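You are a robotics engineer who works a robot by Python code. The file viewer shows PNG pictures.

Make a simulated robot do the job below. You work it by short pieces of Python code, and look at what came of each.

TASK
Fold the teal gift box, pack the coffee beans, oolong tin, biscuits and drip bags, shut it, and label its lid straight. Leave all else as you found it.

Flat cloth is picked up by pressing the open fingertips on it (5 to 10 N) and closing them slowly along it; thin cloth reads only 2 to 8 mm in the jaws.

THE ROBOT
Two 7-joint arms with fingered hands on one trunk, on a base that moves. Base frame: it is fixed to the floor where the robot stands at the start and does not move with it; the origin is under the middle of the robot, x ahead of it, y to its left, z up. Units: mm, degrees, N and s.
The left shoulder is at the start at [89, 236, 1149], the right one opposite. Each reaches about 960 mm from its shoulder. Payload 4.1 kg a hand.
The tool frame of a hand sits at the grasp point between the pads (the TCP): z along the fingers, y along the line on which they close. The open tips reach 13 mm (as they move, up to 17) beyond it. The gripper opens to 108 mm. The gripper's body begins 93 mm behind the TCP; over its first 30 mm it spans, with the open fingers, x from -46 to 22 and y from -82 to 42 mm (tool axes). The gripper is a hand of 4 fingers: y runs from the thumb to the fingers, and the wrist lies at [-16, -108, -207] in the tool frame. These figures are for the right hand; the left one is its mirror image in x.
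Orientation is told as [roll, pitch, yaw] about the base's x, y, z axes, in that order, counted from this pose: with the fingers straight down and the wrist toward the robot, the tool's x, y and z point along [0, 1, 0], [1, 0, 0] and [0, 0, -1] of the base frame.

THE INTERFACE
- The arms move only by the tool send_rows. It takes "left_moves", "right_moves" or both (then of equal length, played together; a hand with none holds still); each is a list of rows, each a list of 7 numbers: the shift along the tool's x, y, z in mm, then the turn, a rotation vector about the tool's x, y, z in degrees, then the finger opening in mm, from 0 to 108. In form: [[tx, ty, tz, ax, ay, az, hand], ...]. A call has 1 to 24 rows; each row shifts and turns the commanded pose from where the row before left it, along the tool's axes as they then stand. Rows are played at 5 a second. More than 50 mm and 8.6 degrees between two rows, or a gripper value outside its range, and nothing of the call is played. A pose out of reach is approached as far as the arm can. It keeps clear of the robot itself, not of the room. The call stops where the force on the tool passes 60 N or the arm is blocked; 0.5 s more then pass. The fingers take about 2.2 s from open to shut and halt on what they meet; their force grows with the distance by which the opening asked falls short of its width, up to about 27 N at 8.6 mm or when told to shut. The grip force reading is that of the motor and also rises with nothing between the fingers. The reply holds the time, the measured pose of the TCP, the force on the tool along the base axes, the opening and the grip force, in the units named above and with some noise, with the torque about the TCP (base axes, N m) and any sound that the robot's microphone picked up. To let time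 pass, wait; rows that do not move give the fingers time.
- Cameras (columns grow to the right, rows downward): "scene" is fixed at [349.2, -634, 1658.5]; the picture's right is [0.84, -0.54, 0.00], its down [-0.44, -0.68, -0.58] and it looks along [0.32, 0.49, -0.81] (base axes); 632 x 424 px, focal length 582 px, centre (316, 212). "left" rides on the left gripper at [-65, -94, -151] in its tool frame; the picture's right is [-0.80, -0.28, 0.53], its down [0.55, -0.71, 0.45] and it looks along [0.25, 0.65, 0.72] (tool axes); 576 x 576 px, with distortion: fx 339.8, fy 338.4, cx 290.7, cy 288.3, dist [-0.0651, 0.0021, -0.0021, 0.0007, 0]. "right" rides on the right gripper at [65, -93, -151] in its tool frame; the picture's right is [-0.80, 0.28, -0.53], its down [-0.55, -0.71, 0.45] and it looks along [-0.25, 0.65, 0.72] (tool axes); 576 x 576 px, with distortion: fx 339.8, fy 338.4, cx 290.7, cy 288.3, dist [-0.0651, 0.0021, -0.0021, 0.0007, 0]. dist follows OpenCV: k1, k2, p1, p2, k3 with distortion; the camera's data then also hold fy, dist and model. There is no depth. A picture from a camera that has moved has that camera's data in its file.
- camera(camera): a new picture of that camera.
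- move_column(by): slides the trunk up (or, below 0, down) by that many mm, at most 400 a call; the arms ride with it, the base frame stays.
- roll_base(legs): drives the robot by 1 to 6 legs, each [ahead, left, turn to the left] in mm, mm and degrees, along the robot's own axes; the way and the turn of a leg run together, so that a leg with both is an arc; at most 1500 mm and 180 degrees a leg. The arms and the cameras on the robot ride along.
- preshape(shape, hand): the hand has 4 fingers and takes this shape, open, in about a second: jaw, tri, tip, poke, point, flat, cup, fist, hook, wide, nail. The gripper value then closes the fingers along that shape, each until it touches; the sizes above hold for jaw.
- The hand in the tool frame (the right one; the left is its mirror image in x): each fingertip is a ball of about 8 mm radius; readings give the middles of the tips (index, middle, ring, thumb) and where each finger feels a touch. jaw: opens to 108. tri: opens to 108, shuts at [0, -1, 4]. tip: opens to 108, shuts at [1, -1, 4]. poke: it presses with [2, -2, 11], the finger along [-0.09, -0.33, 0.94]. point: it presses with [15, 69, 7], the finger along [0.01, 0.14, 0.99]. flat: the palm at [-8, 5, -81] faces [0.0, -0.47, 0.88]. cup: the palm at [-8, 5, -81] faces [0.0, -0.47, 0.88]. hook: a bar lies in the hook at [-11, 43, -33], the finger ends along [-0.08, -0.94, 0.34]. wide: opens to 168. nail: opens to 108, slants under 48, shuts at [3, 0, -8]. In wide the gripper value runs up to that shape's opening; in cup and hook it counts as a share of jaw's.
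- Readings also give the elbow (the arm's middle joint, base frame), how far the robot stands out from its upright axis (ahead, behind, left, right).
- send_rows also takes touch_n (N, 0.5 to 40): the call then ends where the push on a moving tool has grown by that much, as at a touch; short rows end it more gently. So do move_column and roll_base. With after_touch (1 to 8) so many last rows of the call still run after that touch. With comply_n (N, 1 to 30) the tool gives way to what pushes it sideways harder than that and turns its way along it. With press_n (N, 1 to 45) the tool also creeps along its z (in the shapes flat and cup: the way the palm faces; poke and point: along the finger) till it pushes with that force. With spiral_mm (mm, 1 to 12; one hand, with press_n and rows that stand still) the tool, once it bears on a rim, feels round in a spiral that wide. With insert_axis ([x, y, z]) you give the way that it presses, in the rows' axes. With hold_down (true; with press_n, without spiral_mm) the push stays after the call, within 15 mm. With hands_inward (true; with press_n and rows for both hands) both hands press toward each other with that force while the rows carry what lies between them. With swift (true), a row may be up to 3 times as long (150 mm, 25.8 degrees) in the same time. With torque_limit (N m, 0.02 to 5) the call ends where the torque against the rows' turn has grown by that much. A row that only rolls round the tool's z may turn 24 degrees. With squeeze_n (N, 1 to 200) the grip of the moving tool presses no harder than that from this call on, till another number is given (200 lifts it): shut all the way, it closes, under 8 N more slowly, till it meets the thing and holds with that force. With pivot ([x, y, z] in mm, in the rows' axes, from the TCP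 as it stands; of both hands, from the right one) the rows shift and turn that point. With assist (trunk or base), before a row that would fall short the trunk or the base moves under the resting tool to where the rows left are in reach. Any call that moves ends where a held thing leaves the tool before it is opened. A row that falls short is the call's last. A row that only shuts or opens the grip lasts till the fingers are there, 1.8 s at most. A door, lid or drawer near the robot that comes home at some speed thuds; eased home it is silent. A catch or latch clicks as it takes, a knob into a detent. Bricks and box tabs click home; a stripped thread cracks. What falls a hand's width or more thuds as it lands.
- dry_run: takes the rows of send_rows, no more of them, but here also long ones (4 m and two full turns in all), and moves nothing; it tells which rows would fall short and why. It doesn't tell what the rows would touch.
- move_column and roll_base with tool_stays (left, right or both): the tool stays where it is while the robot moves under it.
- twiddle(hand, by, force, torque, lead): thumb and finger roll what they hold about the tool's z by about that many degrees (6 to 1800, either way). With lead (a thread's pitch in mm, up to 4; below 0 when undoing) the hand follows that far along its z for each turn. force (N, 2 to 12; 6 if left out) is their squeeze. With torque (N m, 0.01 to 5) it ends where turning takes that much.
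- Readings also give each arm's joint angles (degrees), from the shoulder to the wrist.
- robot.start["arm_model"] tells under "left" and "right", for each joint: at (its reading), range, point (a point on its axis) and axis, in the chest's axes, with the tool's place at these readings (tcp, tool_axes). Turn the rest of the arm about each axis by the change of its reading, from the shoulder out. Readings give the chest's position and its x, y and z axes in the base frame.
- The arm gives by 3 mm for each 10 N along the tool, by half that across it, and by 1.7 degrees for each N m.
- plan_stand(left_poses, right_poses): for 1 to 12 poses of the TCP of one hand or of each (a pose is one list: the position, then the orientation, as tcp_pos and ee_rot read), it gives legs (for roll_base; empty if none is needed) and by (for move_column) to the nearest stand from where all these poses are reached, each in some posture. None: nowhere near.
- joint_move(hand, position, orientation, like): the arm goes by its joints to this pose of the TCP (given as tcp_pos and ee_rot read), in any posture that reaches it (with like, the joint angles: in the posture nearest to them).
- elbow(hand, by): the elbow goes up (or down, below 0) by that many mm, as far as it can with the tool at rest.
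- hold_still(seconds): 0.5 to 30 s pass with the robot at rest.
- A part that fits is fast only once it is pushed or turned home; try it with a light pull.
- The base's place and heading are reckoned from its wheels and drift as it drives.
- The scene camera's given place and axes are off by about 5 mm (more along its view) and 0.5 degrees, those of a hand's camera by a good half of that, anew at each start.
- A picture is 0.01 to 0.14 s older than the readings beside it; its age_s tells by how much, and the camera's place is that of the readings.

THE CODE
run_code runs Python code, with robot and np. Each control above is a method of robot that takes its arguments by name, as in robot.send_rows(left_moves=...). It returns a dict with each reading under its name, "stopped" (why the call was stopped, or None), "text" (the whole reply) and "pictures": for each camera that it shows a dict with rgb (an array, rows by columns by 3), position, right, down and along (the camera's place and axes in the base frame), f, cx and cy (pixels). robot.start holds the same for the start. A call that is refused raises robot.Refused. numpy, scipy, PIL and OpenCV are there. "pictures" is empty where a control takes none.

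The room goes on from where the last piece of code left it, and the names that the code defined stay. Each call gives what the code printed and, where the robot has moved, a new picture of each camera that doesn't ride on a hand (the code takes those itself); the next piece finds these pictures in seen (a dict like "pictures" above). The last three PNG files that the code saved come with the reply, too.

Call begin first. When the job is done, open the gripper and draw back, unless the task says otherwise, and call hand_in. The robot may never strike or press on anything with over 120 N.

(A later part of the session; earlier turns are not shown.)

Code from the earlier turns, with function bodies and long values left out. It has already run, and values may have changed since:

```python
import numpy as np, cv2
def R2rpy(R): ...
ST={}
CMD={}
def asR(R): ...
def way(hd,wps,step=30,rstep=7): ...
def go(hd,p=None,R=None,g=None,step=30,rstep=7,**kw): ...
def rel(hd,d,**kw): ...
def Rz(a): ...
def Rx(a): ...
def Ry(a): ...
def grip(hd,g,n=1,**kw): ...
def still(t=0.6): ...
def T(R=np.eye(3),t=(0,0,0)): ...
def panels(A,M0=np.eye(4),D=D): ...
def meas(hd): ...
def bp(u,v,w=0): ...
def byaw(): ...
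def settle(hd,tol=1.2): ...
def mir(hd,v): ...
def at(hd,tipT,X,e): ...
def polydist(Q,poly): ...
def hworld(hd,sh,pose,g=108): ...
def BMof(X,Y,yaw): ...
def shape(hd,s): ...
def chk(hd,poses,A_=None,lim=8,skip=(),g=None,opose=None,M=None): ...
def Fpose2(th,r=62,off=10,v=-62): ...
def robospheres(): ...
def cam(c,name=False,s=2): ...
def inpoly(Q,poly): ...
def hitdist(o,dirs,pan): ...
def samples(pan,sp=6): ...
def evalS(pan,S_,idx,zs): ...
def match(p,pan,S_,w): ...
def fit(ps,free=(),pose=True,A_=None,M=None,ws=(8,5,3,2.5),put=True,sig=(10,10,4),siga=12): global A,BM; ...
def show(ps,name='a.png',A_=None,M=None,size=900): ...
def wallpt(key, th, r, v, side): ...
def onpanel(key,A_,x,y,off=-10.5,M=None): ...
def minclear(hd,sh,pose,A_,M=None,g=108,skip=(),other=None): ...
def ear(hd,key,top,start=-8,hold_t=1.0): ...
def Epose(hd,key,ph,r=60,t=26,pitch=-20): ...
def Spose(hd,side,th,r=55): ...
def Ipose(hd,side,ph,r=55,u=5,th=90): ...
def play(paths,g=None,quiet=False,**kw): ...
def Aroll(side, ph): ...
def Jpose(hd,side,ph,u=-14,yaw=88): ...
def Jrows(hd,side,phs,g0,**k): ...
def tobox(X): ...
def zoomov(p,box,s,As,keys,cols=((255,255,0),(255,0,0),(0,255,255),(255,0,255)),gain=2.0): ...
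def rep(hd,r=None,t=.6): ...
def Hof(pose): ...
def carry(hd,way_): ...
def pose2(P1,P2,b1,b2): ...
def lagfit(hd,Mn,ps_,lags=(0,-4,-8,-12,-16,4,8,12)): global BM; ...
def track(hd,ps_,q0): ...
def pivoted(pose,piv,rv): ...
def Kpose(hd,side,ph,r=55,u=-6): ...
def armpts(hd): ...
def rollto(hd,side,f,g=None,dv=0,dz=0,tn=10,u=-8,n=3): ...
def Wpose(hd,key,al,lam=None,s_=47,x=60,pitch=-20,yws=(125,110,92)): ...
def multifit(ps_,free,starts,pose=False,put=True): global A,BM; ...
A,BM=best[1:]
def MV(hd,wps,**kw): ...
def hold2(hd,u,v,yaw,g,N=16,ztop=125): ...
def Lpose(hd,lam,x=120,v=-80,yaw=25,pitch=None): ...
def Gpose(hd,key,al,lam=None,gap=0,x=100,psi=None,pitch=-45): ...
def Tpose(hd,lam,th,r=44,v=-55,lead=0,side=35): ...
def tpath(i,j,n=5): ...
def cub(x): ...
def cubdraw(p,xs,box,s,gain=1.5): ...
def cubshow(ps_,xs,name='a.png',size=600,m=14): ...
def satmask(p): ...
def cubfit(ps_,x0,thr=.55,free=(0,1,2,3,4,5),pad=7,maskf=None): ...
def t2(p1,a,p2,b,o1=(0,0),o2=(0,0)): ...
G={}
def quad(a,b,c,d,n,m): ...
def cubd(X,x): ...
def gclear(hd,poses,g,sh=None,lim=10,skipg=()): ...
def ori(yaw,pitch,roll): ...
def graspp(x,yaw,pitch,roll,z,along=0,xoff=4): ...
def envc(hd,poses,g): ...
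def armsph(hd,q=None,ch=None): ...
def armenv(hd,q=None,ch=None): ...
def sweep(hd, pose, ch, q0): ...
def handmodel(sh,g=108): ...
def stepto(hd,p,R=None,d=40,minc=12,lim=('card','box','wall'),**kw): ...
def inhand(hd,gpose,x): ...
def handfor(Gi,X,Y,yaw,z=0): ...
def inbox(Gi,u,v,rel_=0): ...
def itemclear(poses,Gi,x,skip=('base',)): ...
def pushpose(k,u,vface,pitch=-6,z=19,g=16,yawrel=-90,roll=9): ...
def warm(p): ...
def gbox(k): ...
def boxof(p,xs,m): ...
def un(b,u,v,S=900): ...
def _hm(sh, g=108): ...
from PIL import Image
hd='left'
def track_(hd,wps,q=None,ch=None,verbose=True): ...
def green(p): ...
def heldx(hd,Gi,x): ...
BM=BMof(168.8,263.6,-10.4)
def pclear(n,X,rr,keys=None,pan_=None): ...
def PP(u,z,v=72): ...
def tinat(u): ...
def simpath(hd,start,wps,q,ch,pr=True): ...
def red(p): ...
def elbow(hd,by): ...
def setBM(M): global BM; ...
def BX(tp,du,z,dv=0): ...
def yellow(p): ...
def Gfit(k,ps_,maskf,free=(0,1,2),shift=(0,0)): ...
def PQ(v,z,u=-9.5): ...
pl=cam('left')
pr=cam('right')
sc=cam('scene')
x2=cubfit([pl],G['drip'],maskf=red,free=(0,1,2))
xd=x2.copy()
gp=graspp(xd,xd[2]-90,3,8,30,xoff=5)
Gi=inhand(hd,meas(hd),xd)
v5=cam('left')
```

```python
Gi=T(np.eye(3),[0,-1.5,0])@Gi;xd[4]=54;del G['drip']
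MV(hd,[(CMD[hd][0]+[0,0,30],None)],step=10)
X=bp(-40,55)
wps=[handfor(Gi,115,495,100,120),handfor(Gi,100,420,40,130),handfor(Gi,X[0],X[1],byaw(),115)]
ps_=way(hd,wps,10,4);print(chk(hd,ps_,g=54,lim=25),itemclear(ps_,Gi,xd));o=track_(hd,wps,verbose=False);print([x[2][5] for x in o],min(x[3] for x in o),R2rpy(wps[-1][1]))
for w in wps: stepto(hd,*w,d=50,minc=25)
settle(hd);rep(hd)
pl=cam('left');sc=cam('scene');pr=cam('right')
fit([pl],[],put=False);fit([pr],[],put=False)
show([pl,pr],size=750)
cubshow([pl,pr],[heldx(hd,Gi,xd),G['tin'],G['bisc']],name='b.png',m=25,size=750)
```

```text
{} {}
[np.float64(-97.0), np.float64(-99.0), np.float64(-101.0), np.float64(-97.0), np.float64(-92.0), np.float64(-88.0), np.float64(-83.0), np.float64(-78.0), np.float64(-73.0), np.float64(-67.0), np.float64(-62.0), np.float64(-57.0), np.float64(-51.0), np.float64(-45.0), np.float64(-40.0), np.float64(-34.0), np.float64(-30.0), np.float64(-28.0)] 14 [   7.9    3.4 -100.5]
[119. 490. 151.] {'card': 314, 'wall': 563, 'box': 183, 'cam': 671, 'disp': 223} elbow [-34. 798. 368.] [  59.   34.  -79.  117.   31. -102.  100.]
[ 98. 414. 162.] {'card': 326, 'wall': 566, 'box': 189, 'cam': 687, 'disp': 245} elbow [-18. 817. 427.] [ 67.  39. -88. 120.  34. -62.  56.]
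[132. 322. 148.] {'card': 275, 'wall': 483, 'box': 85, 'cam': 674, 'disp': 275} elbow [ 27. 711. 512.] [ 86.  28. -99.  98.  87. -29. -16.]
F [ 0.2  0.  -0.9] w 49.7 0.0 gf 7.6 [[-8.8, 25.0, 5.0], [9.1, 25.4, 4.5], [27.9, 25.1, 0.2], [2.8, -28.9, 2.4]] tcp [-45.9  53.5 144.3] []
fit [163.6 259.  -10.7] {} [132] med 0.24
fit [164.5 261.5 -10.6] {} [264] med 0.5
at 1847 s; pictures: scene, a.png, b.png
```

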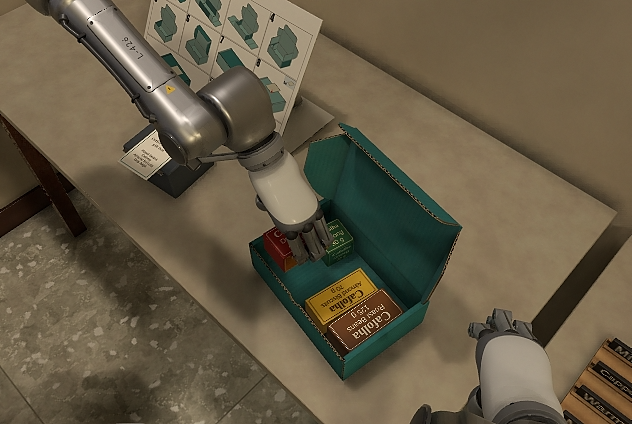

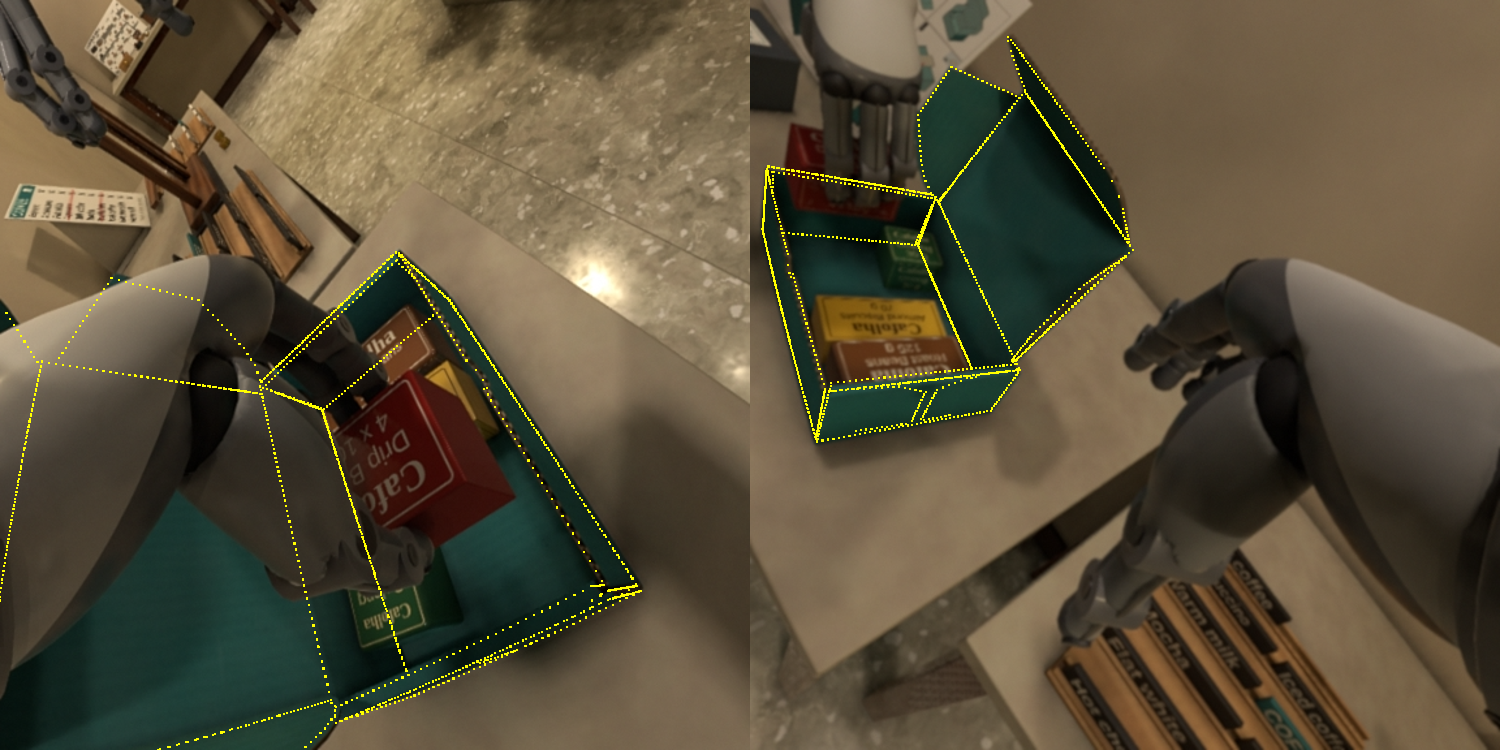

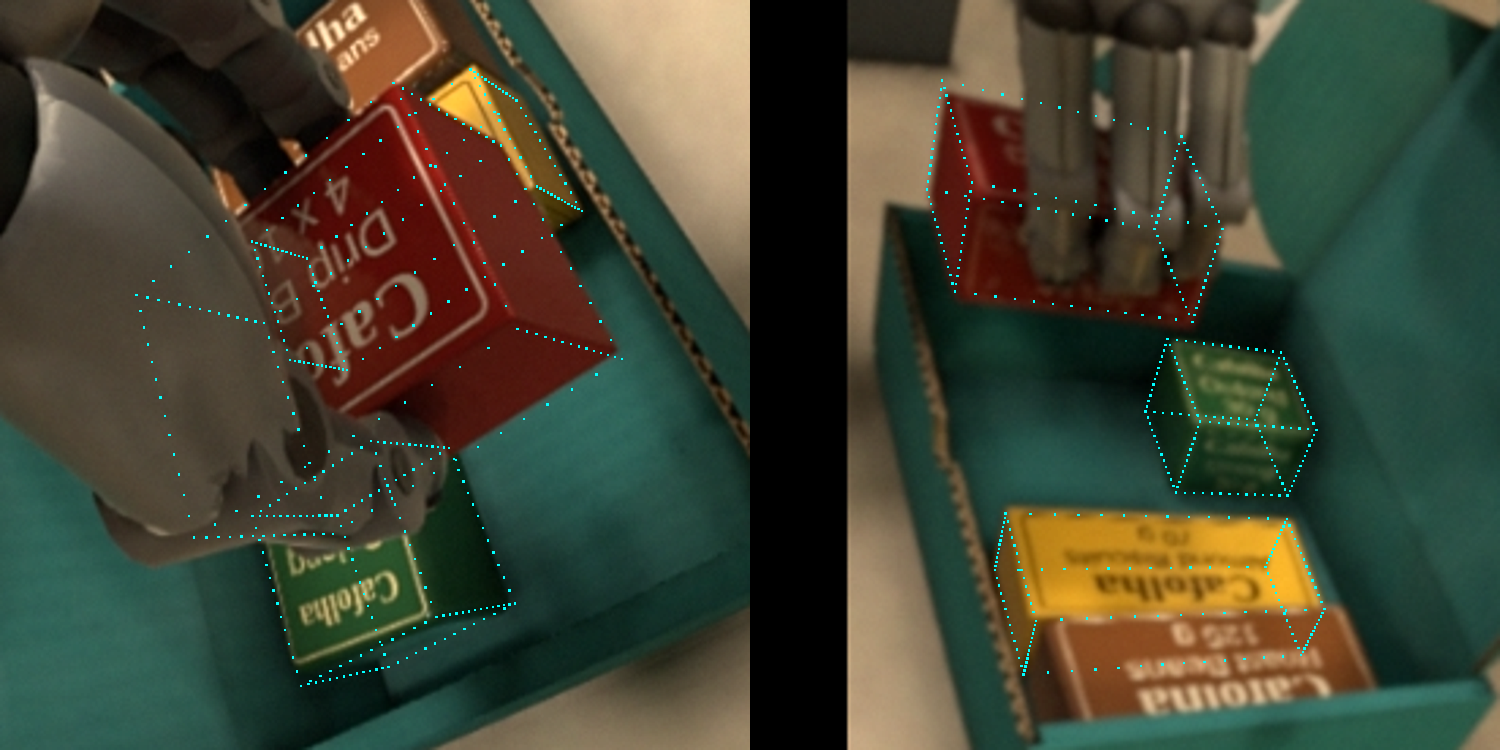

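```python
setBM(BMof(164.0,260.3,-10.6))
tp=inbox(Gi,-23,59)
wps=[BX(tp,-5,90),BX(tp,-1,55),BX(tp,0,7)]
ps_=way(hd,wps,8,4);print(chk(hd,ps_,g=52,lim=15),itemclear(ps_,Gi,xd),gclear(hd,ps_,52))
MV(hd,wps[:2],step=8,touch_n=2.5,allow=2);settle(hd)
pl=cam('left');pr=cam('right');cubshow([pl,pr],[heldx(hd,Gi,xd),G['tin'],G['bisc']],name='a.png',m=45,size=750)
MV(hd,wps[2:],step=4,touch_n=2.5,allow=2);settle(hd)
r=go(hd,tp[0]+[0,0,-4],step=1.5,touch_n=2.5);rep(hd,r)
xh=heldx(hd,Gi,xd);print(xh,armenv(hd))
pl=cam('left');pr=cam('right');cubshow([pl,pr],[xh,G['tin'],G['bisc']],name='b.png',m=45,size=750)
```

```text
{'Ls': (10.0, 't1', 15), 'Li': (9.0, 't1', 15)} {'tin': (7, 15)} {'bisc': (4, 'm2', 15)}
t=1859.1 stop=stopped in row 6 (left hand): the force on the tool changed by as much
  left p=[145.6 322.2  36.2] r=[   7.8    3.4 -100.6] F=[-0.1 -0.5  0. ] w=49.8 gf=8.2 q=[  76   20 -101   82   88  -26  -28]
  > left_touch: [[-9.4, 24.5, 5.1], [8.7, 25.1, 3.6], [28.3, 25.2, 0.0], [3.6, -28.6, 2.5]]
F [-1.   0.4  0.7] w 49.6 0.0 gf 7.9 [[-8.8, 24.6, 4.7], [9.7, 24.6, 4.5], [28.6, 24.8, -0.1], [3.1, -28.8, 3.0]] tcp [-28.9  57.3  36.3] []
[152.1 323.2 -10.8  77.   54.   42.    4.7] {'card': 217, 'wall': 469, 'box': 39, 'cam': 737, 'disp': 204}
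at 1860 s; pictures: scene, a.png, b.png
```

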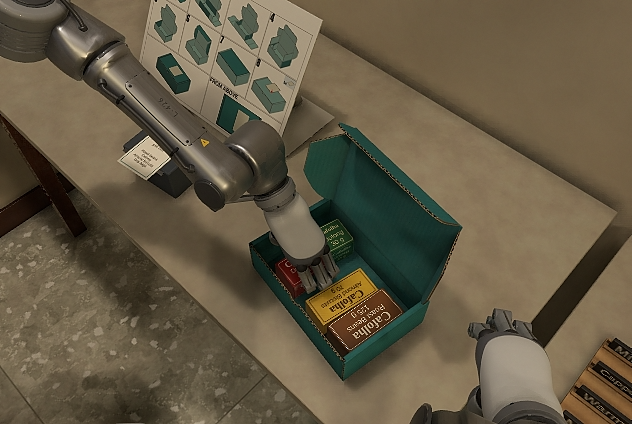

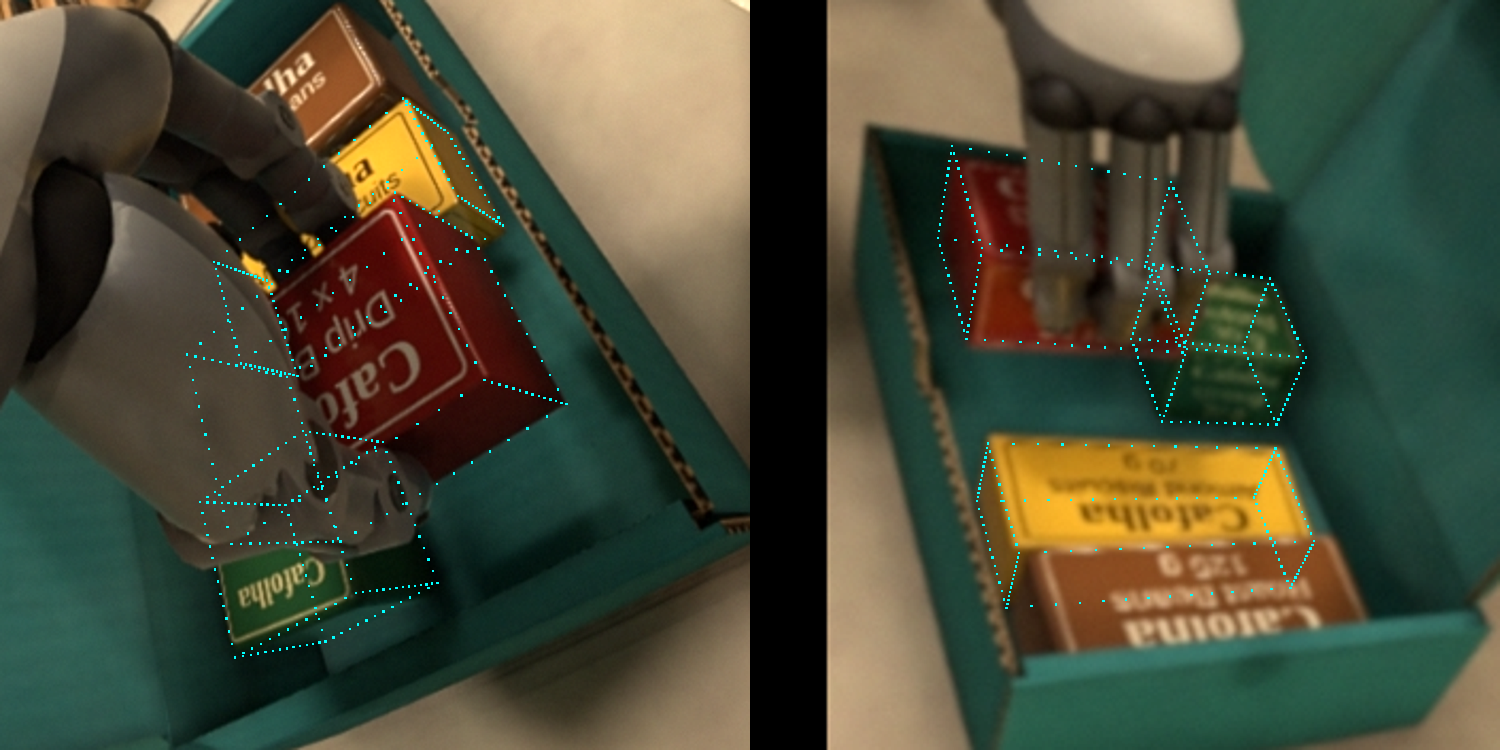

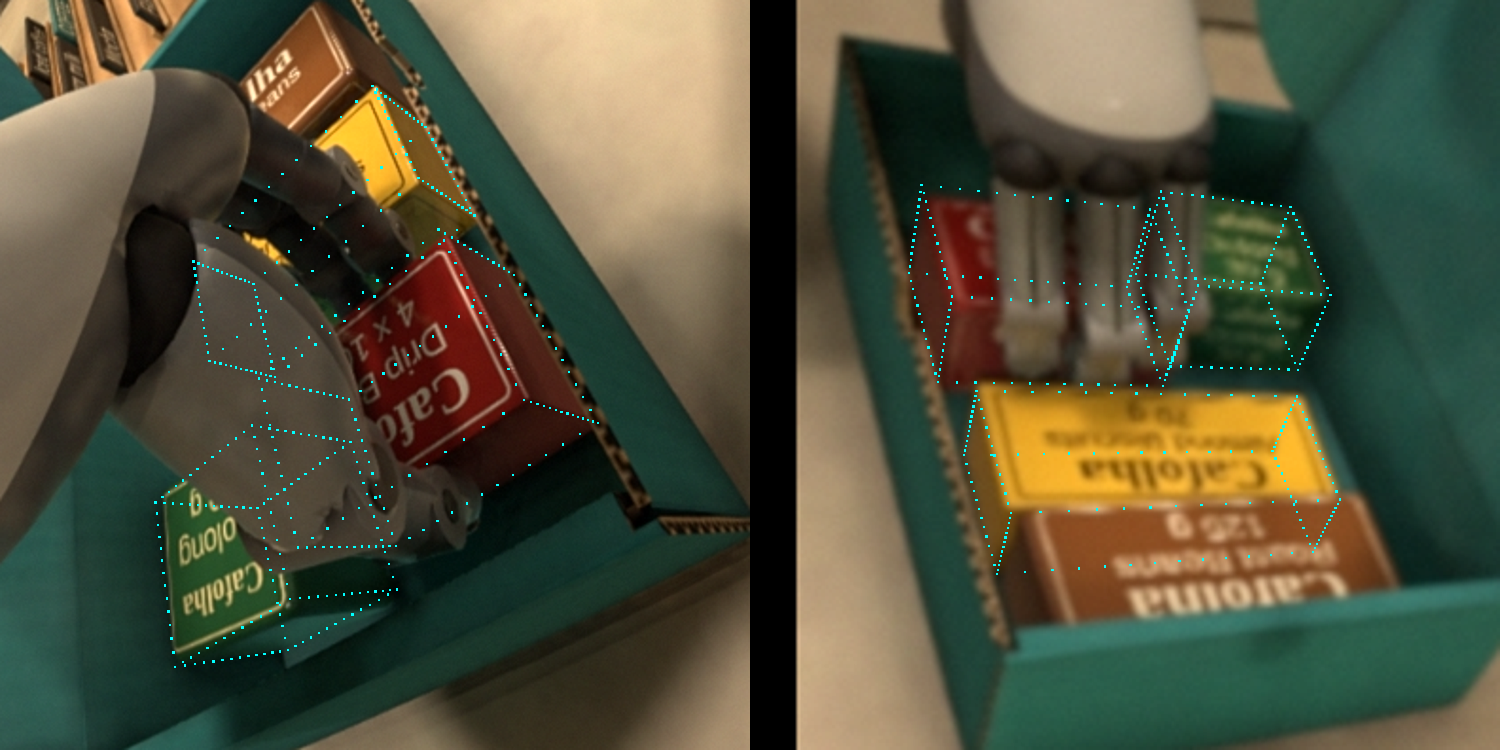

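```python
grip(hd,61,n=2);rep(hd)
G['drip']=np.array([*xh[:6],2.])
cur=CMD[hd]
MV(hd,[BX(cur,0,30),BX(cur,-5,70),BX(cur,-25,125)],step=6,touch_n=3,allow=0)
stepto(hd,bp(-45,40,180),ori(byaw()-20,0,0));settle(hd)
pl=cam('left');sc=cam('scene');pr=cam('right');fit([pl],[],put=False)
cubshow([pl,sc,pr],[G[k] for k in G],m=20,size=640);Image.fromarray(pl['rgb']).resize((1000,1000),Image.LANCZOS).save('b.png')
```

```text
left grip 61 -> 60.1 0.1 [[-9.0, 36.9, 3.8], [10.5, 38.3, 4.6], [28.0, 37.6, -0.1], [4.5, -40.0, 3.0]]
F [-0.6  0.6  0.2] w 60.1 61.0 gf 0.1 [None, [9.1, 59.8, -4.5], None, None] tcp [-27.5  57.4  34.7] []
[129. 308. 178.] {'card': 351, 'wall': 551, 'box': 147, 'cam': 614, 'disp': 246} elbow [  3. 716. 400.] [ 68.  23. -83. 107.  31. -71.  76.]
fit [165.5 260.2 -10.9] {} [157] med 0.37
at 1875 s; pictures: scene, a.png, b.png
```

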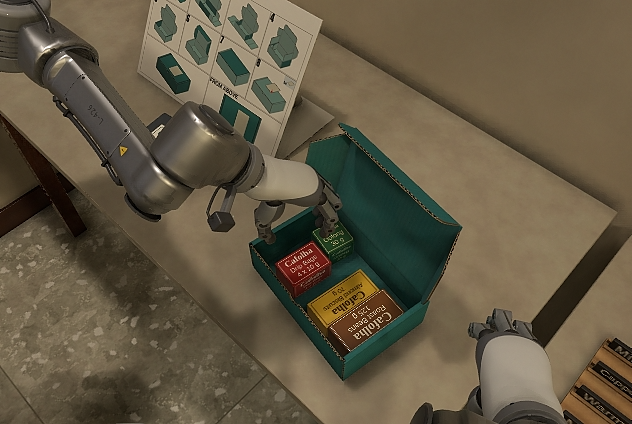

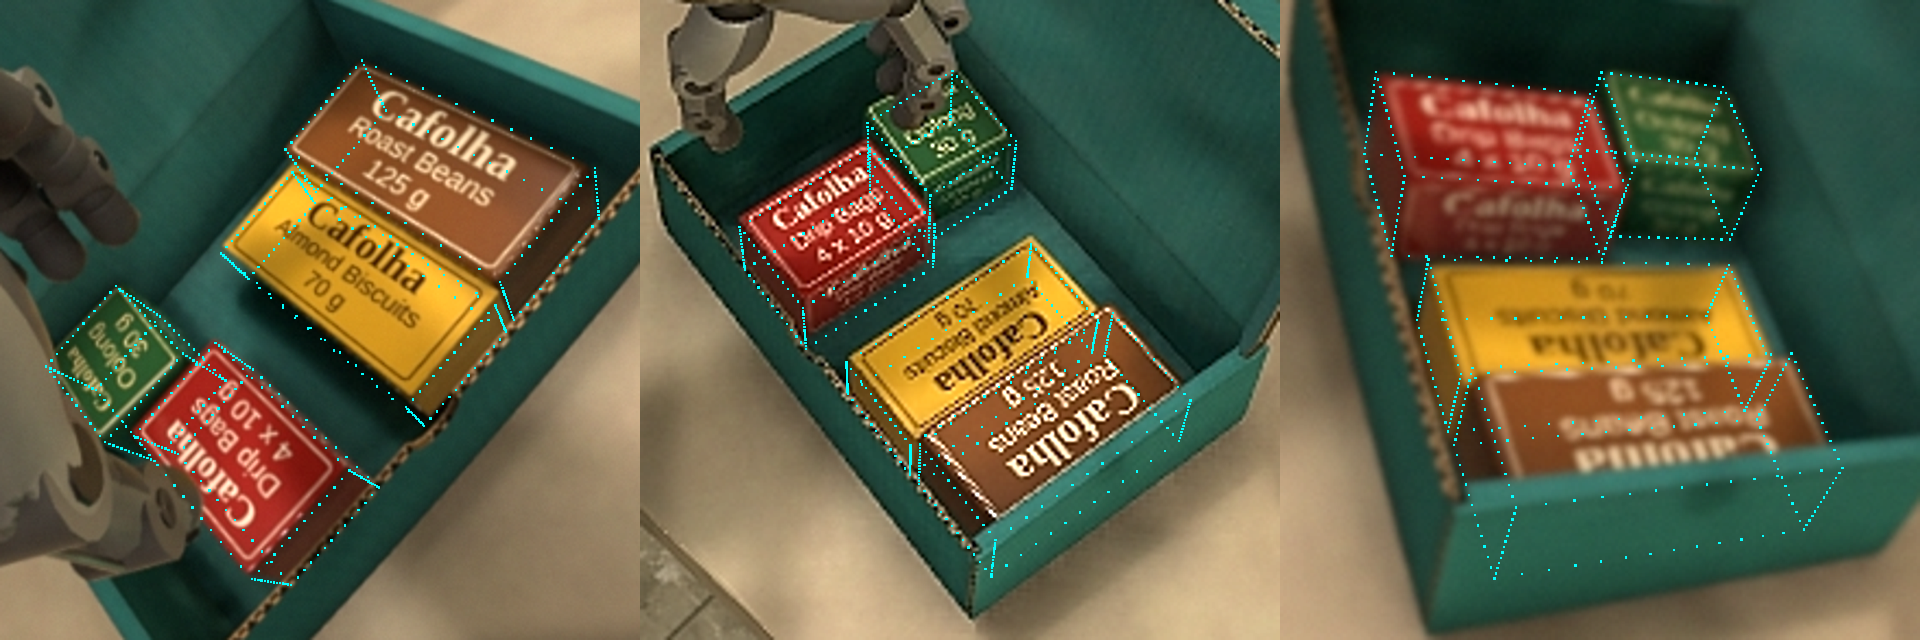

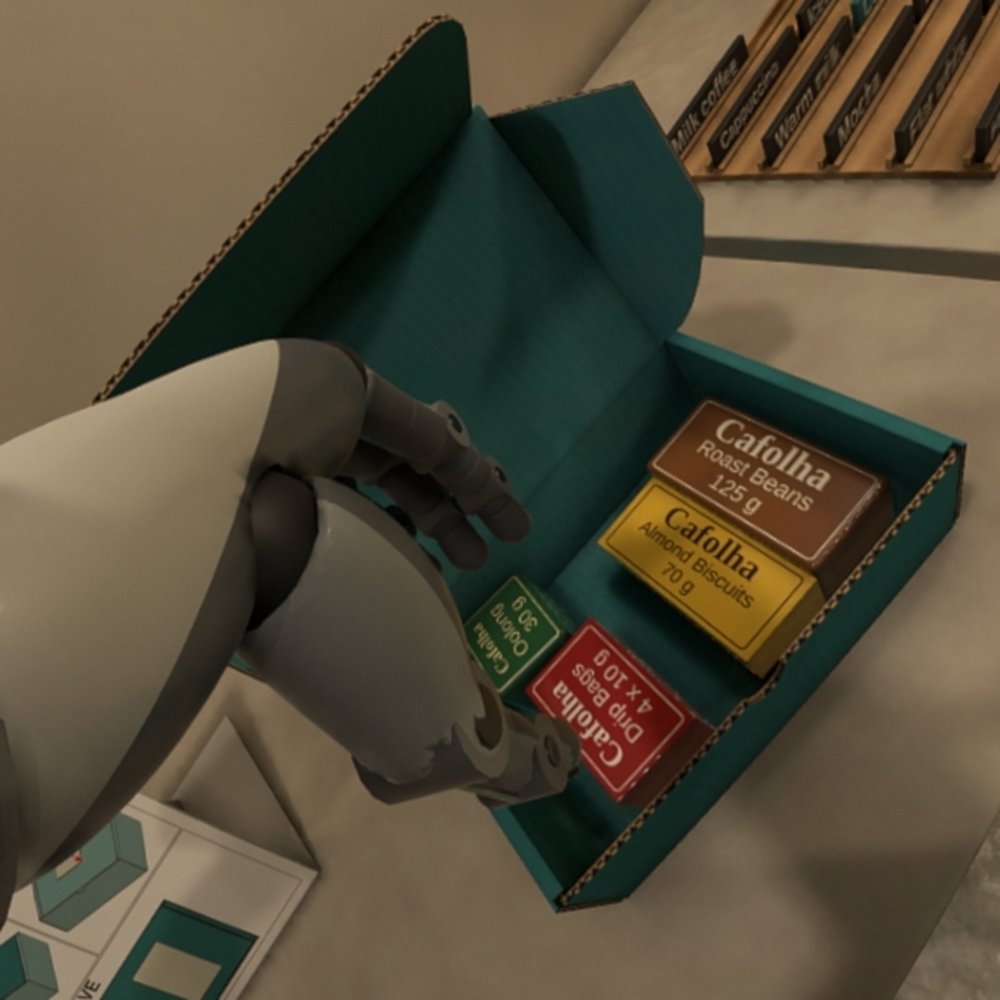

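```python
setBM(BMof(164.8,260.4,-10.7))
G['beans'][:2]=bp(-2.5,-83.5)[:2];G['beans'][2]=byaw()-.5;G['bisc'][:2]=bp(-4,-28)[:2]
stepto('left',bp(-30,-50,170),[0,0,byaw()],allow=3,minc=3)
r=shape('left','wide');r=grip('left',119,2);still(1.0);print(ST['left_fingertips'])
gp=at('left',[-8,0,0],bp(-3,-81.5,40),[0,-1,byaw()]);ps_=[(gp[0]+[0,0,z],gp[1]) for z in range(0,120,6)]
print(chk('left',ps_,g=119,lim=12),gclear('left',ps_,119),tobox(gp[0]+np.array(ST['left_fingertips'])@gp[1].T).round().tolist())
pl=cam('left');fit([pl],[],put=False);cubshow([pl],[G['beans'],G['bisc']],m=25,size=900)
```

```text
[126. 217. 169.] {'card': 365, 'wall': 567, 'box': 140, 'cam': 540, 'disp': 234} elbow [-12. 596. 378.] [ 69.   5. -82.  90.  29. -85.  91.]
left wide [[-7.5, 90.9, -18.8], [9.7, 89.2, -16.9], [28.2, 86.7, -18.5], [9.7, -88.9, -14.8]] 164.5
left grip 119 -> 121.1 0.1 [[-7.6, 67.3, 0.4], [10.5, 67.1, 1.5], [27.6, 67.8, -2.9], [8.3, -66.0, -1.8]]
[[-8.1, 67.6, 0.9], [10.5, 67.1, 1.5], [27.6, 67.8, -2.9], [8.3, -66.0, -1.8]]
{'F': (4.0, 'ttip', 0), 'B': (-0.0, 'm2', 0), 'Rs': (9.0, 'i1', 0), 'Ri': (7.0, 'i1', 0), 'lid': (0.0, 'm1', 2)} {'beans': (-2, 'i2', 0)} [[65.0, -98.0, 40.0], [64.0, -79.0, 40.0], [65.0, -62.0, 44.0], [-69.0, -81.0, 41.0]]
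fit [166.1 259.5 -10.9] {} [134] med 0.31
at 1882 s; pictures: scene, a.png
```

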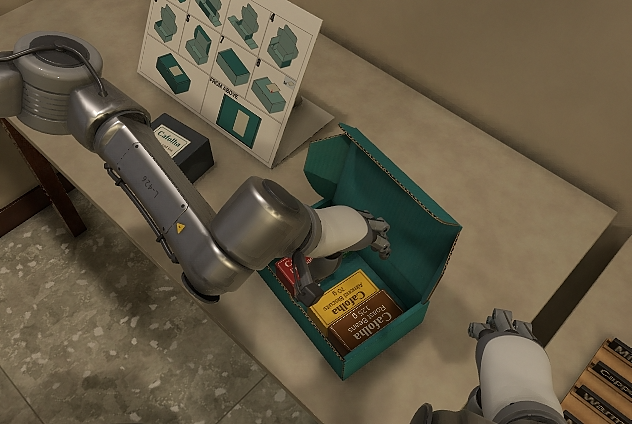

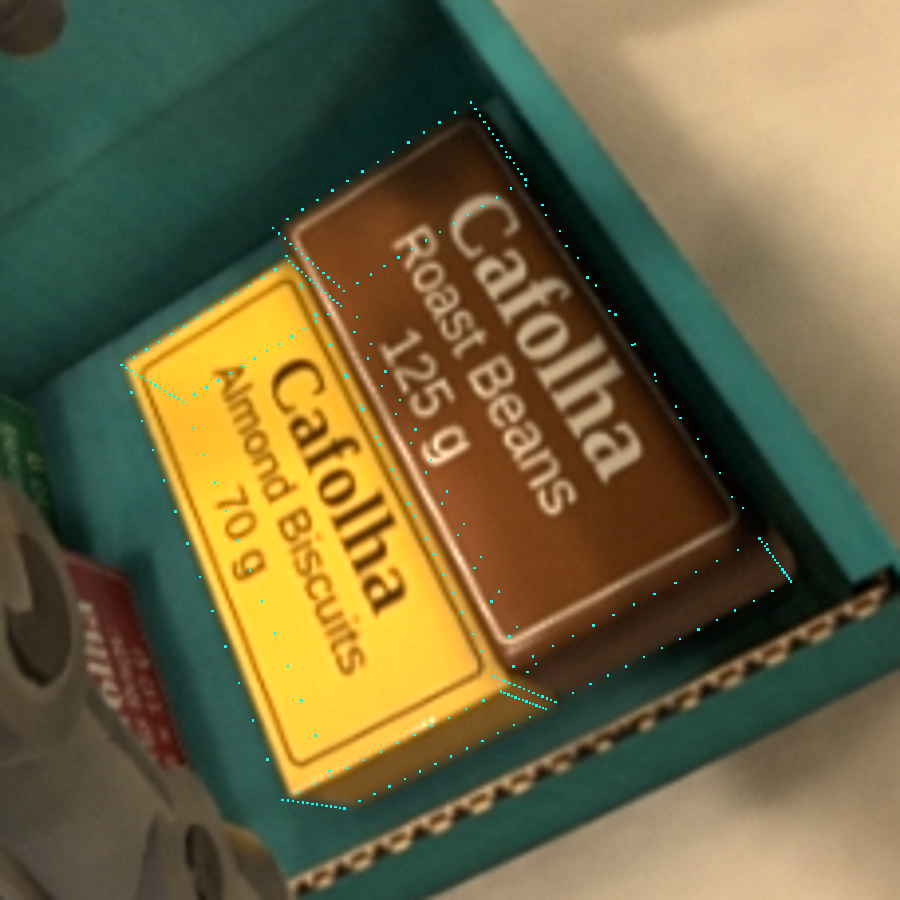

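```python
gp=at('left',[-8,0,0],bp(-3.5,-83,40),[0,-1,byaw()])
stepto('left',gp[0]+[0,0,62]-6*BM[:3,0],gp[1],allow=0,minc=3);settle('left')
r=play({'left':way('left',[(gp[0]+[0,0,30],gp[1]),gp],3,2)},touch_n=3,quiet=True);rep('left',r)
if not r['bad']:
    r=grip('left',95,4,squeeze_n=9);rep('left',r)
```

```text
[138. 173. 103.] {'card': 374, 'wall': 557, 'box': 112, 'cam': 583, 'disp': 249} elbow [-23. 544. 388.] [ 73.  -3. -93.  74.  32. -72.  97.]
F [ 0.  -0.1 -0.1] w 121.1 119.0 gf 0.1 None tcp [ -4.5 -89.9  38.2] []
left grip 95 -> 113.4 8.8 [[-9.2, 65.4, 2.0], [10.2, 62.9, 3.2], [27.9, 64.2, -0.7], [8.1, -62.6, 1.4]]
F [-0.6  0.2  1.4] w 113.4 95.0 gf 8.6 [[-9.3, 58.1, -5.7], [10.3, 57.8, 3.2], [26.5, 58.3, -1.0], [7.4, -55.5, -7.8]] tcp [ -4.1 -90.2  40.3] []
at 1894 s; pictures: scene
```

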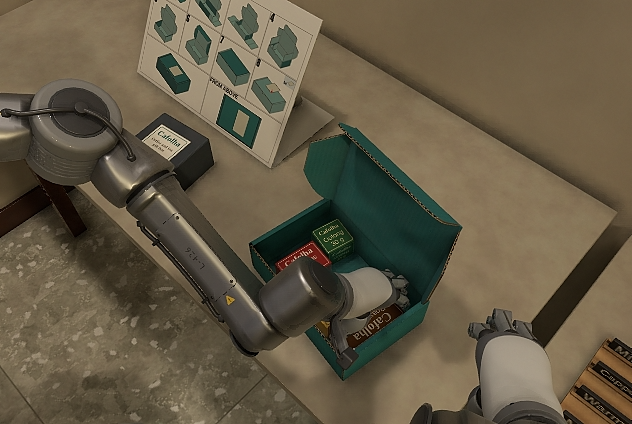

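```python
uu_=BM[:3,0].copy();vv_=BM[:3,1].copy()
r=rel('left',[0,0,2.5],step=1,quiet=True);rep('left',r)
r=rel('left',9*vv_,step=1.5,touch_n=3,quiet=True);rep('left',r)
r=rel('left',[0,0,-1.5],step=1,quiet=True);r=grip('left',119,4);rep('left',r)
r=rel('left',[0,0,30],step=3,quiet=True,touch_n=3);r=rel('left',[0,0,40]-8*uu_,step=6,quiet=True)
stepto('left',bp(-45,-47,175),[0,0,byaw()],allow=0,minc=3);r=shape('left','point');stepto('left',bp(-35,-47,175));settle('left')
pl=cam('left');pr=cam('right');fit([pl],[],put=False);fit([pr],[],put=False)
G['beans'][:2]=bp(-3,-74.5)[:2];G['beans'][3]=109;G['bisc'][:2]=bp(-4,-21)[:2]
cubshow([pl],[G['beans'],G['bisc']],m=25,size=900)
```

```text
F [ 0.  -0.2 -1.3] w 112.8 95.0 gf 9.2 [[-8.8, 58.2, -4.9], [10.6, 57.7, 3.5], [26.6, 58.4, -2.4], [6.7, -56.3, -8.0]] tcp [ -4.5 -89.8  40.1] []
F [ 0.3 -0.2 -1.4] w 112.9 95.0 gf 8.5 [[-9.0, 58.7, -5.2], [9.8, 58.1, 3.4], [26.2, 58.0, -2.1], [7.2, -55.2, -8.9]] tcp [ -4.9 -81.5  43.2] []
left grip 119 -> 120.1 0.0 [[-9.3, 68.4, -0.7], [10.1, 67.3, 0.4], [28.7, 68.6, -2.8], [6.7, -66.4, -1.4]]
F [0. 0. 0.] w 120.1 119.0 gf 0.1 None tcp [ -4.7 -82.7  41. ] []
[110. 223. 175.] {'card': 373, 'wall': 577, 'box': 155, 'cam': 534, 'disp': 287} elbow [ 12. 598. 437.] [ 79.   8. -91.  96.  37. -81. 103.]
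left point [[-14.8, 71.7, -2.0], [10.3, -7.9, -58.7], [26.9, -11.2, -64.3], [-12.2, 37.3, -29.9]] 0.0
[121. 222. 177.] {'card': 373, 'wall': 569, 'box': 145, 'cam': 537, 'disp': 287} elbow [ 11. 599. 438.] [ 79.   8. -91.  94.  38. -80. 102.]
fit [166.3 259.8 -10.9] {} [153] med 0.28
fit [164.6 262.4 -10.9] {} [249] med 0.42
at 1913 s; pictures: scene, a.png
```

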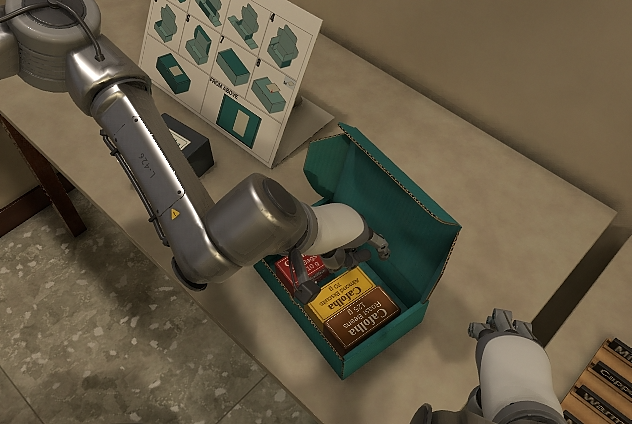

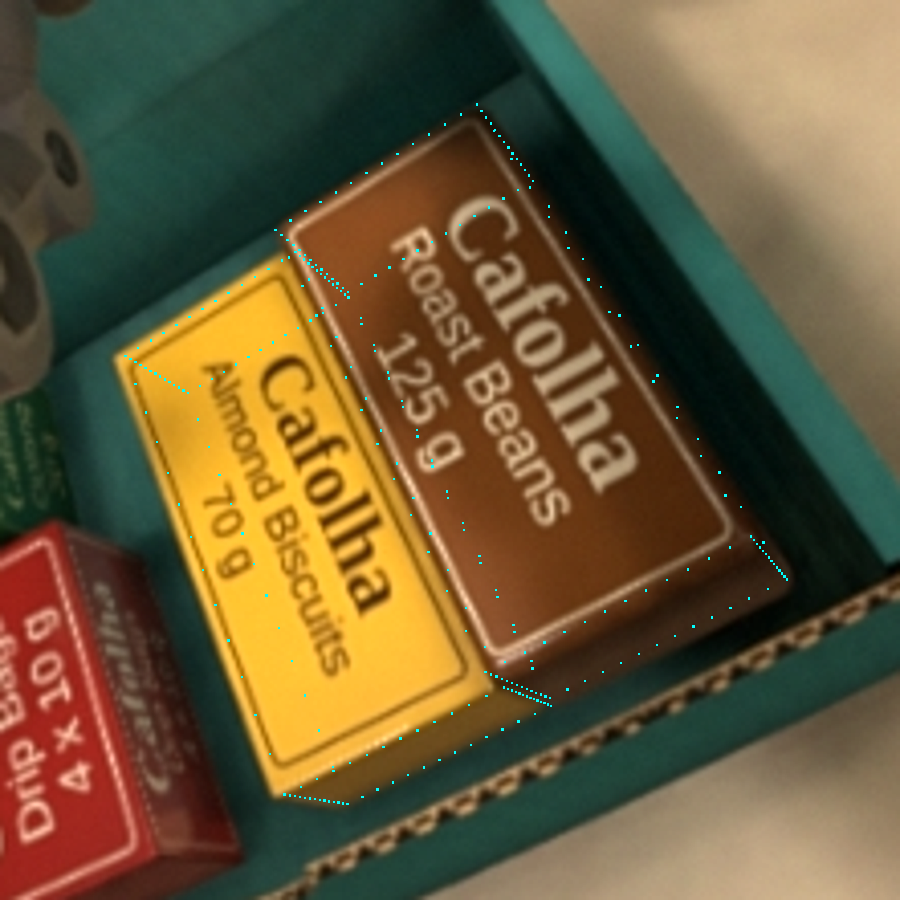

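```python
setBM(BMof(165.4,261.0,-10.85));uu_=BM[:3,0].copy();vv_=BM[:3,1].copy()
sc=cam('scene')
fit([pl,pr],['lid','WL','WR','tuck','F'],pose=False);print({k:round(A[k],1) for k in('F','B','lid','WL','WR','tuck')})
n,X,rr=handmodel('jaw',55);print([(a,b.round().tolist(),c) for a,b,c in zip(n,X,rr) if a[0] in 'it'])
show([pl,pr],size=750)
```

```text
fit [165.4 261.  -10.8] {'lid': -12.0, 'WL': 93.1, 'WR': 61.5, 'tuck': 59.6, 'F': 90.2} [156, 259] med 0.51
{'F': 90.2, 'B': 90, 'lid': -12.0, 'WL': 93.1, 'WR': 61.5, 'tuck': 59.6}
[('i0', [10.0, 35.0, -83.0], np.float64(11.0)), ('i0', [10.0, 36.0, -72.0], np.float64(10.6)), ('i0', [10.0, 38.0, -62.0], np.float64(10.2)), ('i0', [9.0, 39.0, -51.0], np.float64(9.8)), ('i0', [9.0, 41.0, -41.0], np.float64(9.4)), ('i1', [9.0, 44.0, -30.0], np.float64(11.0)), ('i1', [9.0, 43.0, -17.0], np.float64(10.75)), ('i2', [9.0, 41.0, -5.0], np.float64(10.5)), ('itip', [9.0, 35.0, 4.0], np.float64(8.0)), ('t0', [2.0, -30.0, -100.0], np.float64(17.0)), ('t0', [1.0, -33.0, -90.0], np.float64(16.0)), ('t0', [1.0, -36.0, -80.0], np.float64(15.0)), ('t0', [0.0, -38.0, -69.0], np.float64(14.0)), ('t0', [-1.0, -41.0, -59.0], np.float64(13.0)), ('t1', [-1.0, -44.0, -49.0], np.float64(12.0)), ('t1', [-2.0, -43.0, -37.0], np.float64(11.333333333333334)), ('t1', [-2.0, -42.0, -26.0], np.float64(10.666666666666666)), ('t2', [-2.0, -41.0, -14.0], np.float64(10.0)), ('ttip', [-3.0, -35.0, 2.0], np.float64(8.0))]
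at 1913 s; pictures: a.png
```

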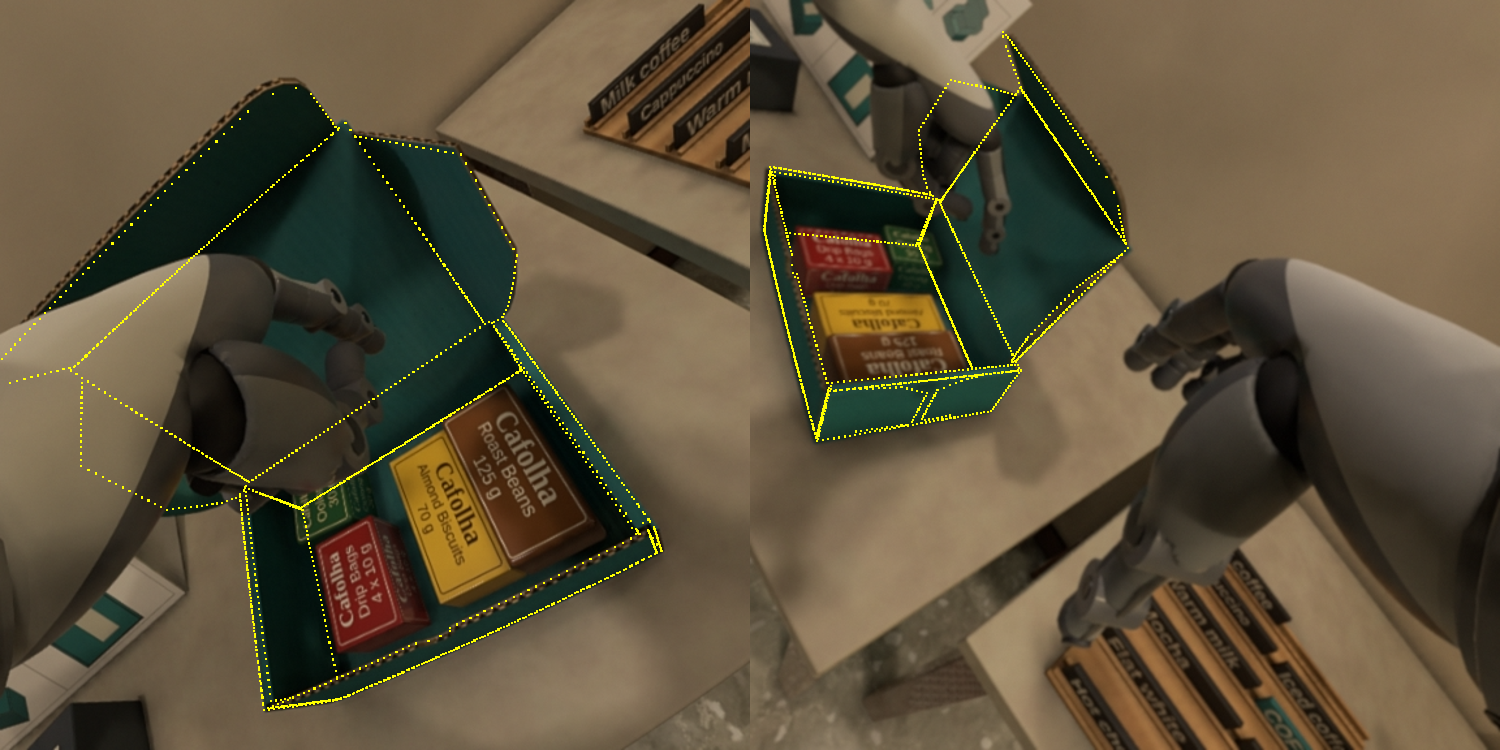

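```python
A['WL']=68.
def lidM(lam): return panels({**A,'lid':lam},BM)['lid'][0]
def tipsT(hd,g):
    f=(g-20)/88;i=np.array([9,18+43*f,4]);t=np.array([-7*f,-18-43*f,2]);return mir(hd,i),mir(hd,t)
def Cpose(hd,lam,al,P_,gap=0,xt=None):
    sg=1 if hd=='left' else -1;g=P_['g']
    mu=np.interp(lam,[-14,60],P_['mu']);xt=np.interp(lam,[-14,60],P_['xt']) if xt is None else xt
    # hand straight down, yawed inboard, leaned outboard, then turned about the hinge line
    R=Rz(byaw())@Ry(-mu)@Rx(-sg*P_['tilt'])@asR([0,0,-sg*P_['psi']])
    M=lidM(lam);it,tt=tipsT(hd,g);dl=M[:3,:3].T@R@(it-tt)
    d=-10-gap-dl[2]            # depth of the thumb ball
    a=np.radians(al);v=114+(10+d*np.cos(a))/np.sin(a)
    X=M[:3,:3]@[xt,sg*v,d]+M[:3,3]
    return (X-R@tt,R),dict(d=d,si=114-sg*(sg*v+dl[1]),xi=xt+dl[0])
def Ceval(P_,hd='right',lams=(-10,10,25,40,52,60),al=97,sh='tri',pr=False):
    worst=(1e9,)
    for lam in lams:
        ps,inf=Cpose(hd,lam,al,P_);pan_=panels({**A,'lid':lam,'WL':al,'WR':al},BM);n,X,rr=hworld(hd,sh,ps,P_['g']);n=np.array(n);b=(1e9,)
        for k in('lid','tuck','WL' if hd=='left' else 'WR','Ls' if hd=='left' else 'Rs'):
            Mk,poly=pan_[k];d=polydist((X-Mk[:3,3])@Mk[:3,:3],poly)-rr
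            if k=='lid': d[np.isin(n,['itip','i2'])]=99;d[np.isin(n,['i1','i0','mtip','m2'])]+=5
            if k[0]=='W': d[n=='ttip']=99;d[np.isin(n,['t2'])]+=9;d[np.isin(n,['t1'])]+=5
            if d.min()<b[0]: b=(round(d.min(),1),k,str(n[d.argmin()]),lam)
        if pr: print(lam,b,{k:round(v) for k,v in inf.items()},tobox(X[n=='wrist'][0]).round())
        s=min(b[0],inf['si']-8,152-inf['xi'],(inf['d']-25)*.7,58-inf['d'],(X[n=='wrist'][:,2].min()-64)*.3)
        if s<worst[0]: worst=(round(s,1),)+b
    return worst
rs=np.random.RandomState(0);res=[]
for sh_ in('tri','jaw'):
  for it in range(500):
    P_=dict(g=rs.uniform(45,80),psi=rs.uniform(20,55),tilt=rs.uniform(0,35),mu=(rs.uniform(-25,5),rs.uniform(20,60)),xt=(rs.uniform(112,125),rs.uniform(100,120)))
    res.append((Ceval(P_,sh=sh_,lams=(-10,25,58)),sh_,P_))
res.sort(key=lambda r:-r[0][0])
for r in res[:15]: print(r[0],r[1],{k:np.round(v).tolist() for k,v in r[2].items()})
```

```text
(np.float64(11.4), np.float64(12.4), 'tuck', 'i1', -10) tri {'g': 49.0, 'psi': 31.0, 'tilt': 24.0, 'mu': [-24.0, 49.0], 'xt': [123.0, 109.0]}
(np.float64(10.8), np.float64(10.8), 'lid', 'mtip', 58) jaw {'g': 54.0, 'psi': 28.0, 'tilt': 17.0, 'mu': [-24.0, 32.0], 'xt': [122.0, 112.0]}
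(np.float64(10.7), np.float64(12.3), 'tuck', 'i1', 58) tri {'g': 45.0, 'psi': 26.0, 'tilt': 21.0, 'mu': [-23.0, 55.0], 'xt': [121.0, 119.0]}
(np.float64(9.8), np.float64(12.8), 'lid', 'i1', -10) jaw {'g': 53.0, 'psi': 37.0, 'tilt': 17.0, 'mu': [-24.0, 43.0], 'xt': [117.0, 112.0]}
(np.float64(9.8), np.float64(10.6), 'WR', 't1', 58) jaw {'g': 49.0, 'psi': 28.0, 'tilt': 11.0, 'mu': [-23.0, 36.0], 'xt': [114.0, 112.0]}
(np.float64(9.7), np.float64(10.3), 'tuck', 'i1', -10) jaw {'g': 48.0, 'psi': 32.0, 'tilt': 17.0, 'mu': [-18.0, 51.0], 'xt': [121.0, 118.0]}
(np.float64(9.6), np.float64(9.6), 'Rs', 'ttip', 58) jaw {'g': 48.0, 'psi': 27.0, 'tilt': 22.0, 'mu': [-22.0, 49.0], 'xt': [118.0, 106.0]}
(np.float64(9.4), np.float64(9.4), 'tuck', 't0', -10) tri {'g': 49.0, 'psi': 25.0, 'tilt': 11.0, 'mu': [-23.0, 37.0], 'xt': [113.0, 111.0]}
(np.float64(9.4), np.float64(9.4), 'WR', 'r2', -10) tri {'g': 54.0, 'psi': 31.0, 'tilt': 18.0, 'mu': [-23.0, 24.0], 'xt': [117.0, 105.0]}
(np.float64(9.4), np.float64(9.4), 'Rs', 'ttip', 58) jaw {'g': 47.0, 'psi': 29.0, 'tilt': 17.0, 'mu': [-15.0, 37.0], 'xt': [113.0, 100.0]}
(np.float64(9.2), np.float64(10.5), 'tuck', 'i1', -10) tri {'g': 49.0, 'psi': 35.0, 'tilt': 23.0, 'mu': [-22.0, 32.0], 'xt': [123.0, 113.0]}
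(np.float64(9.1), np.float64(9.1), 'lid', 'r1', -10) tri {'g': 49.0, 'psi': 25.0, 'tilt': 11.0, 'mu': [-16.0, 30.0], 'xt': [122.0, 120.0]}
(np.float64(8.9), np.float64(10.3), 'tuck', 'i1', -10) tri {'g': 46.0, 'psi': 31.0, 'tilt': 23.0, 'mu': [-16.0, 45.0], 'xt': [118.0, 103.0]}
(np.float64(8.9), np.float64(9.7), 'tuck', 'i1', -10) jaw {'g': 52.0, 'psi': 38.0, 'tilt': 18.0, 'mu': [-19.0, 40.0], 'xt': [113.0, 100.0]}
(np.float64(8.9), np.float64(8.9), 'tuck', 'i0', -10) jaw {'g': 66.0, 'psi': 41.0, 'tilt': 16.0, 'mu': [-24.0, 32.0], 'xt': [113.0, 109.0]}
at 1913 s; pictures: none, as the robot has not moved
```

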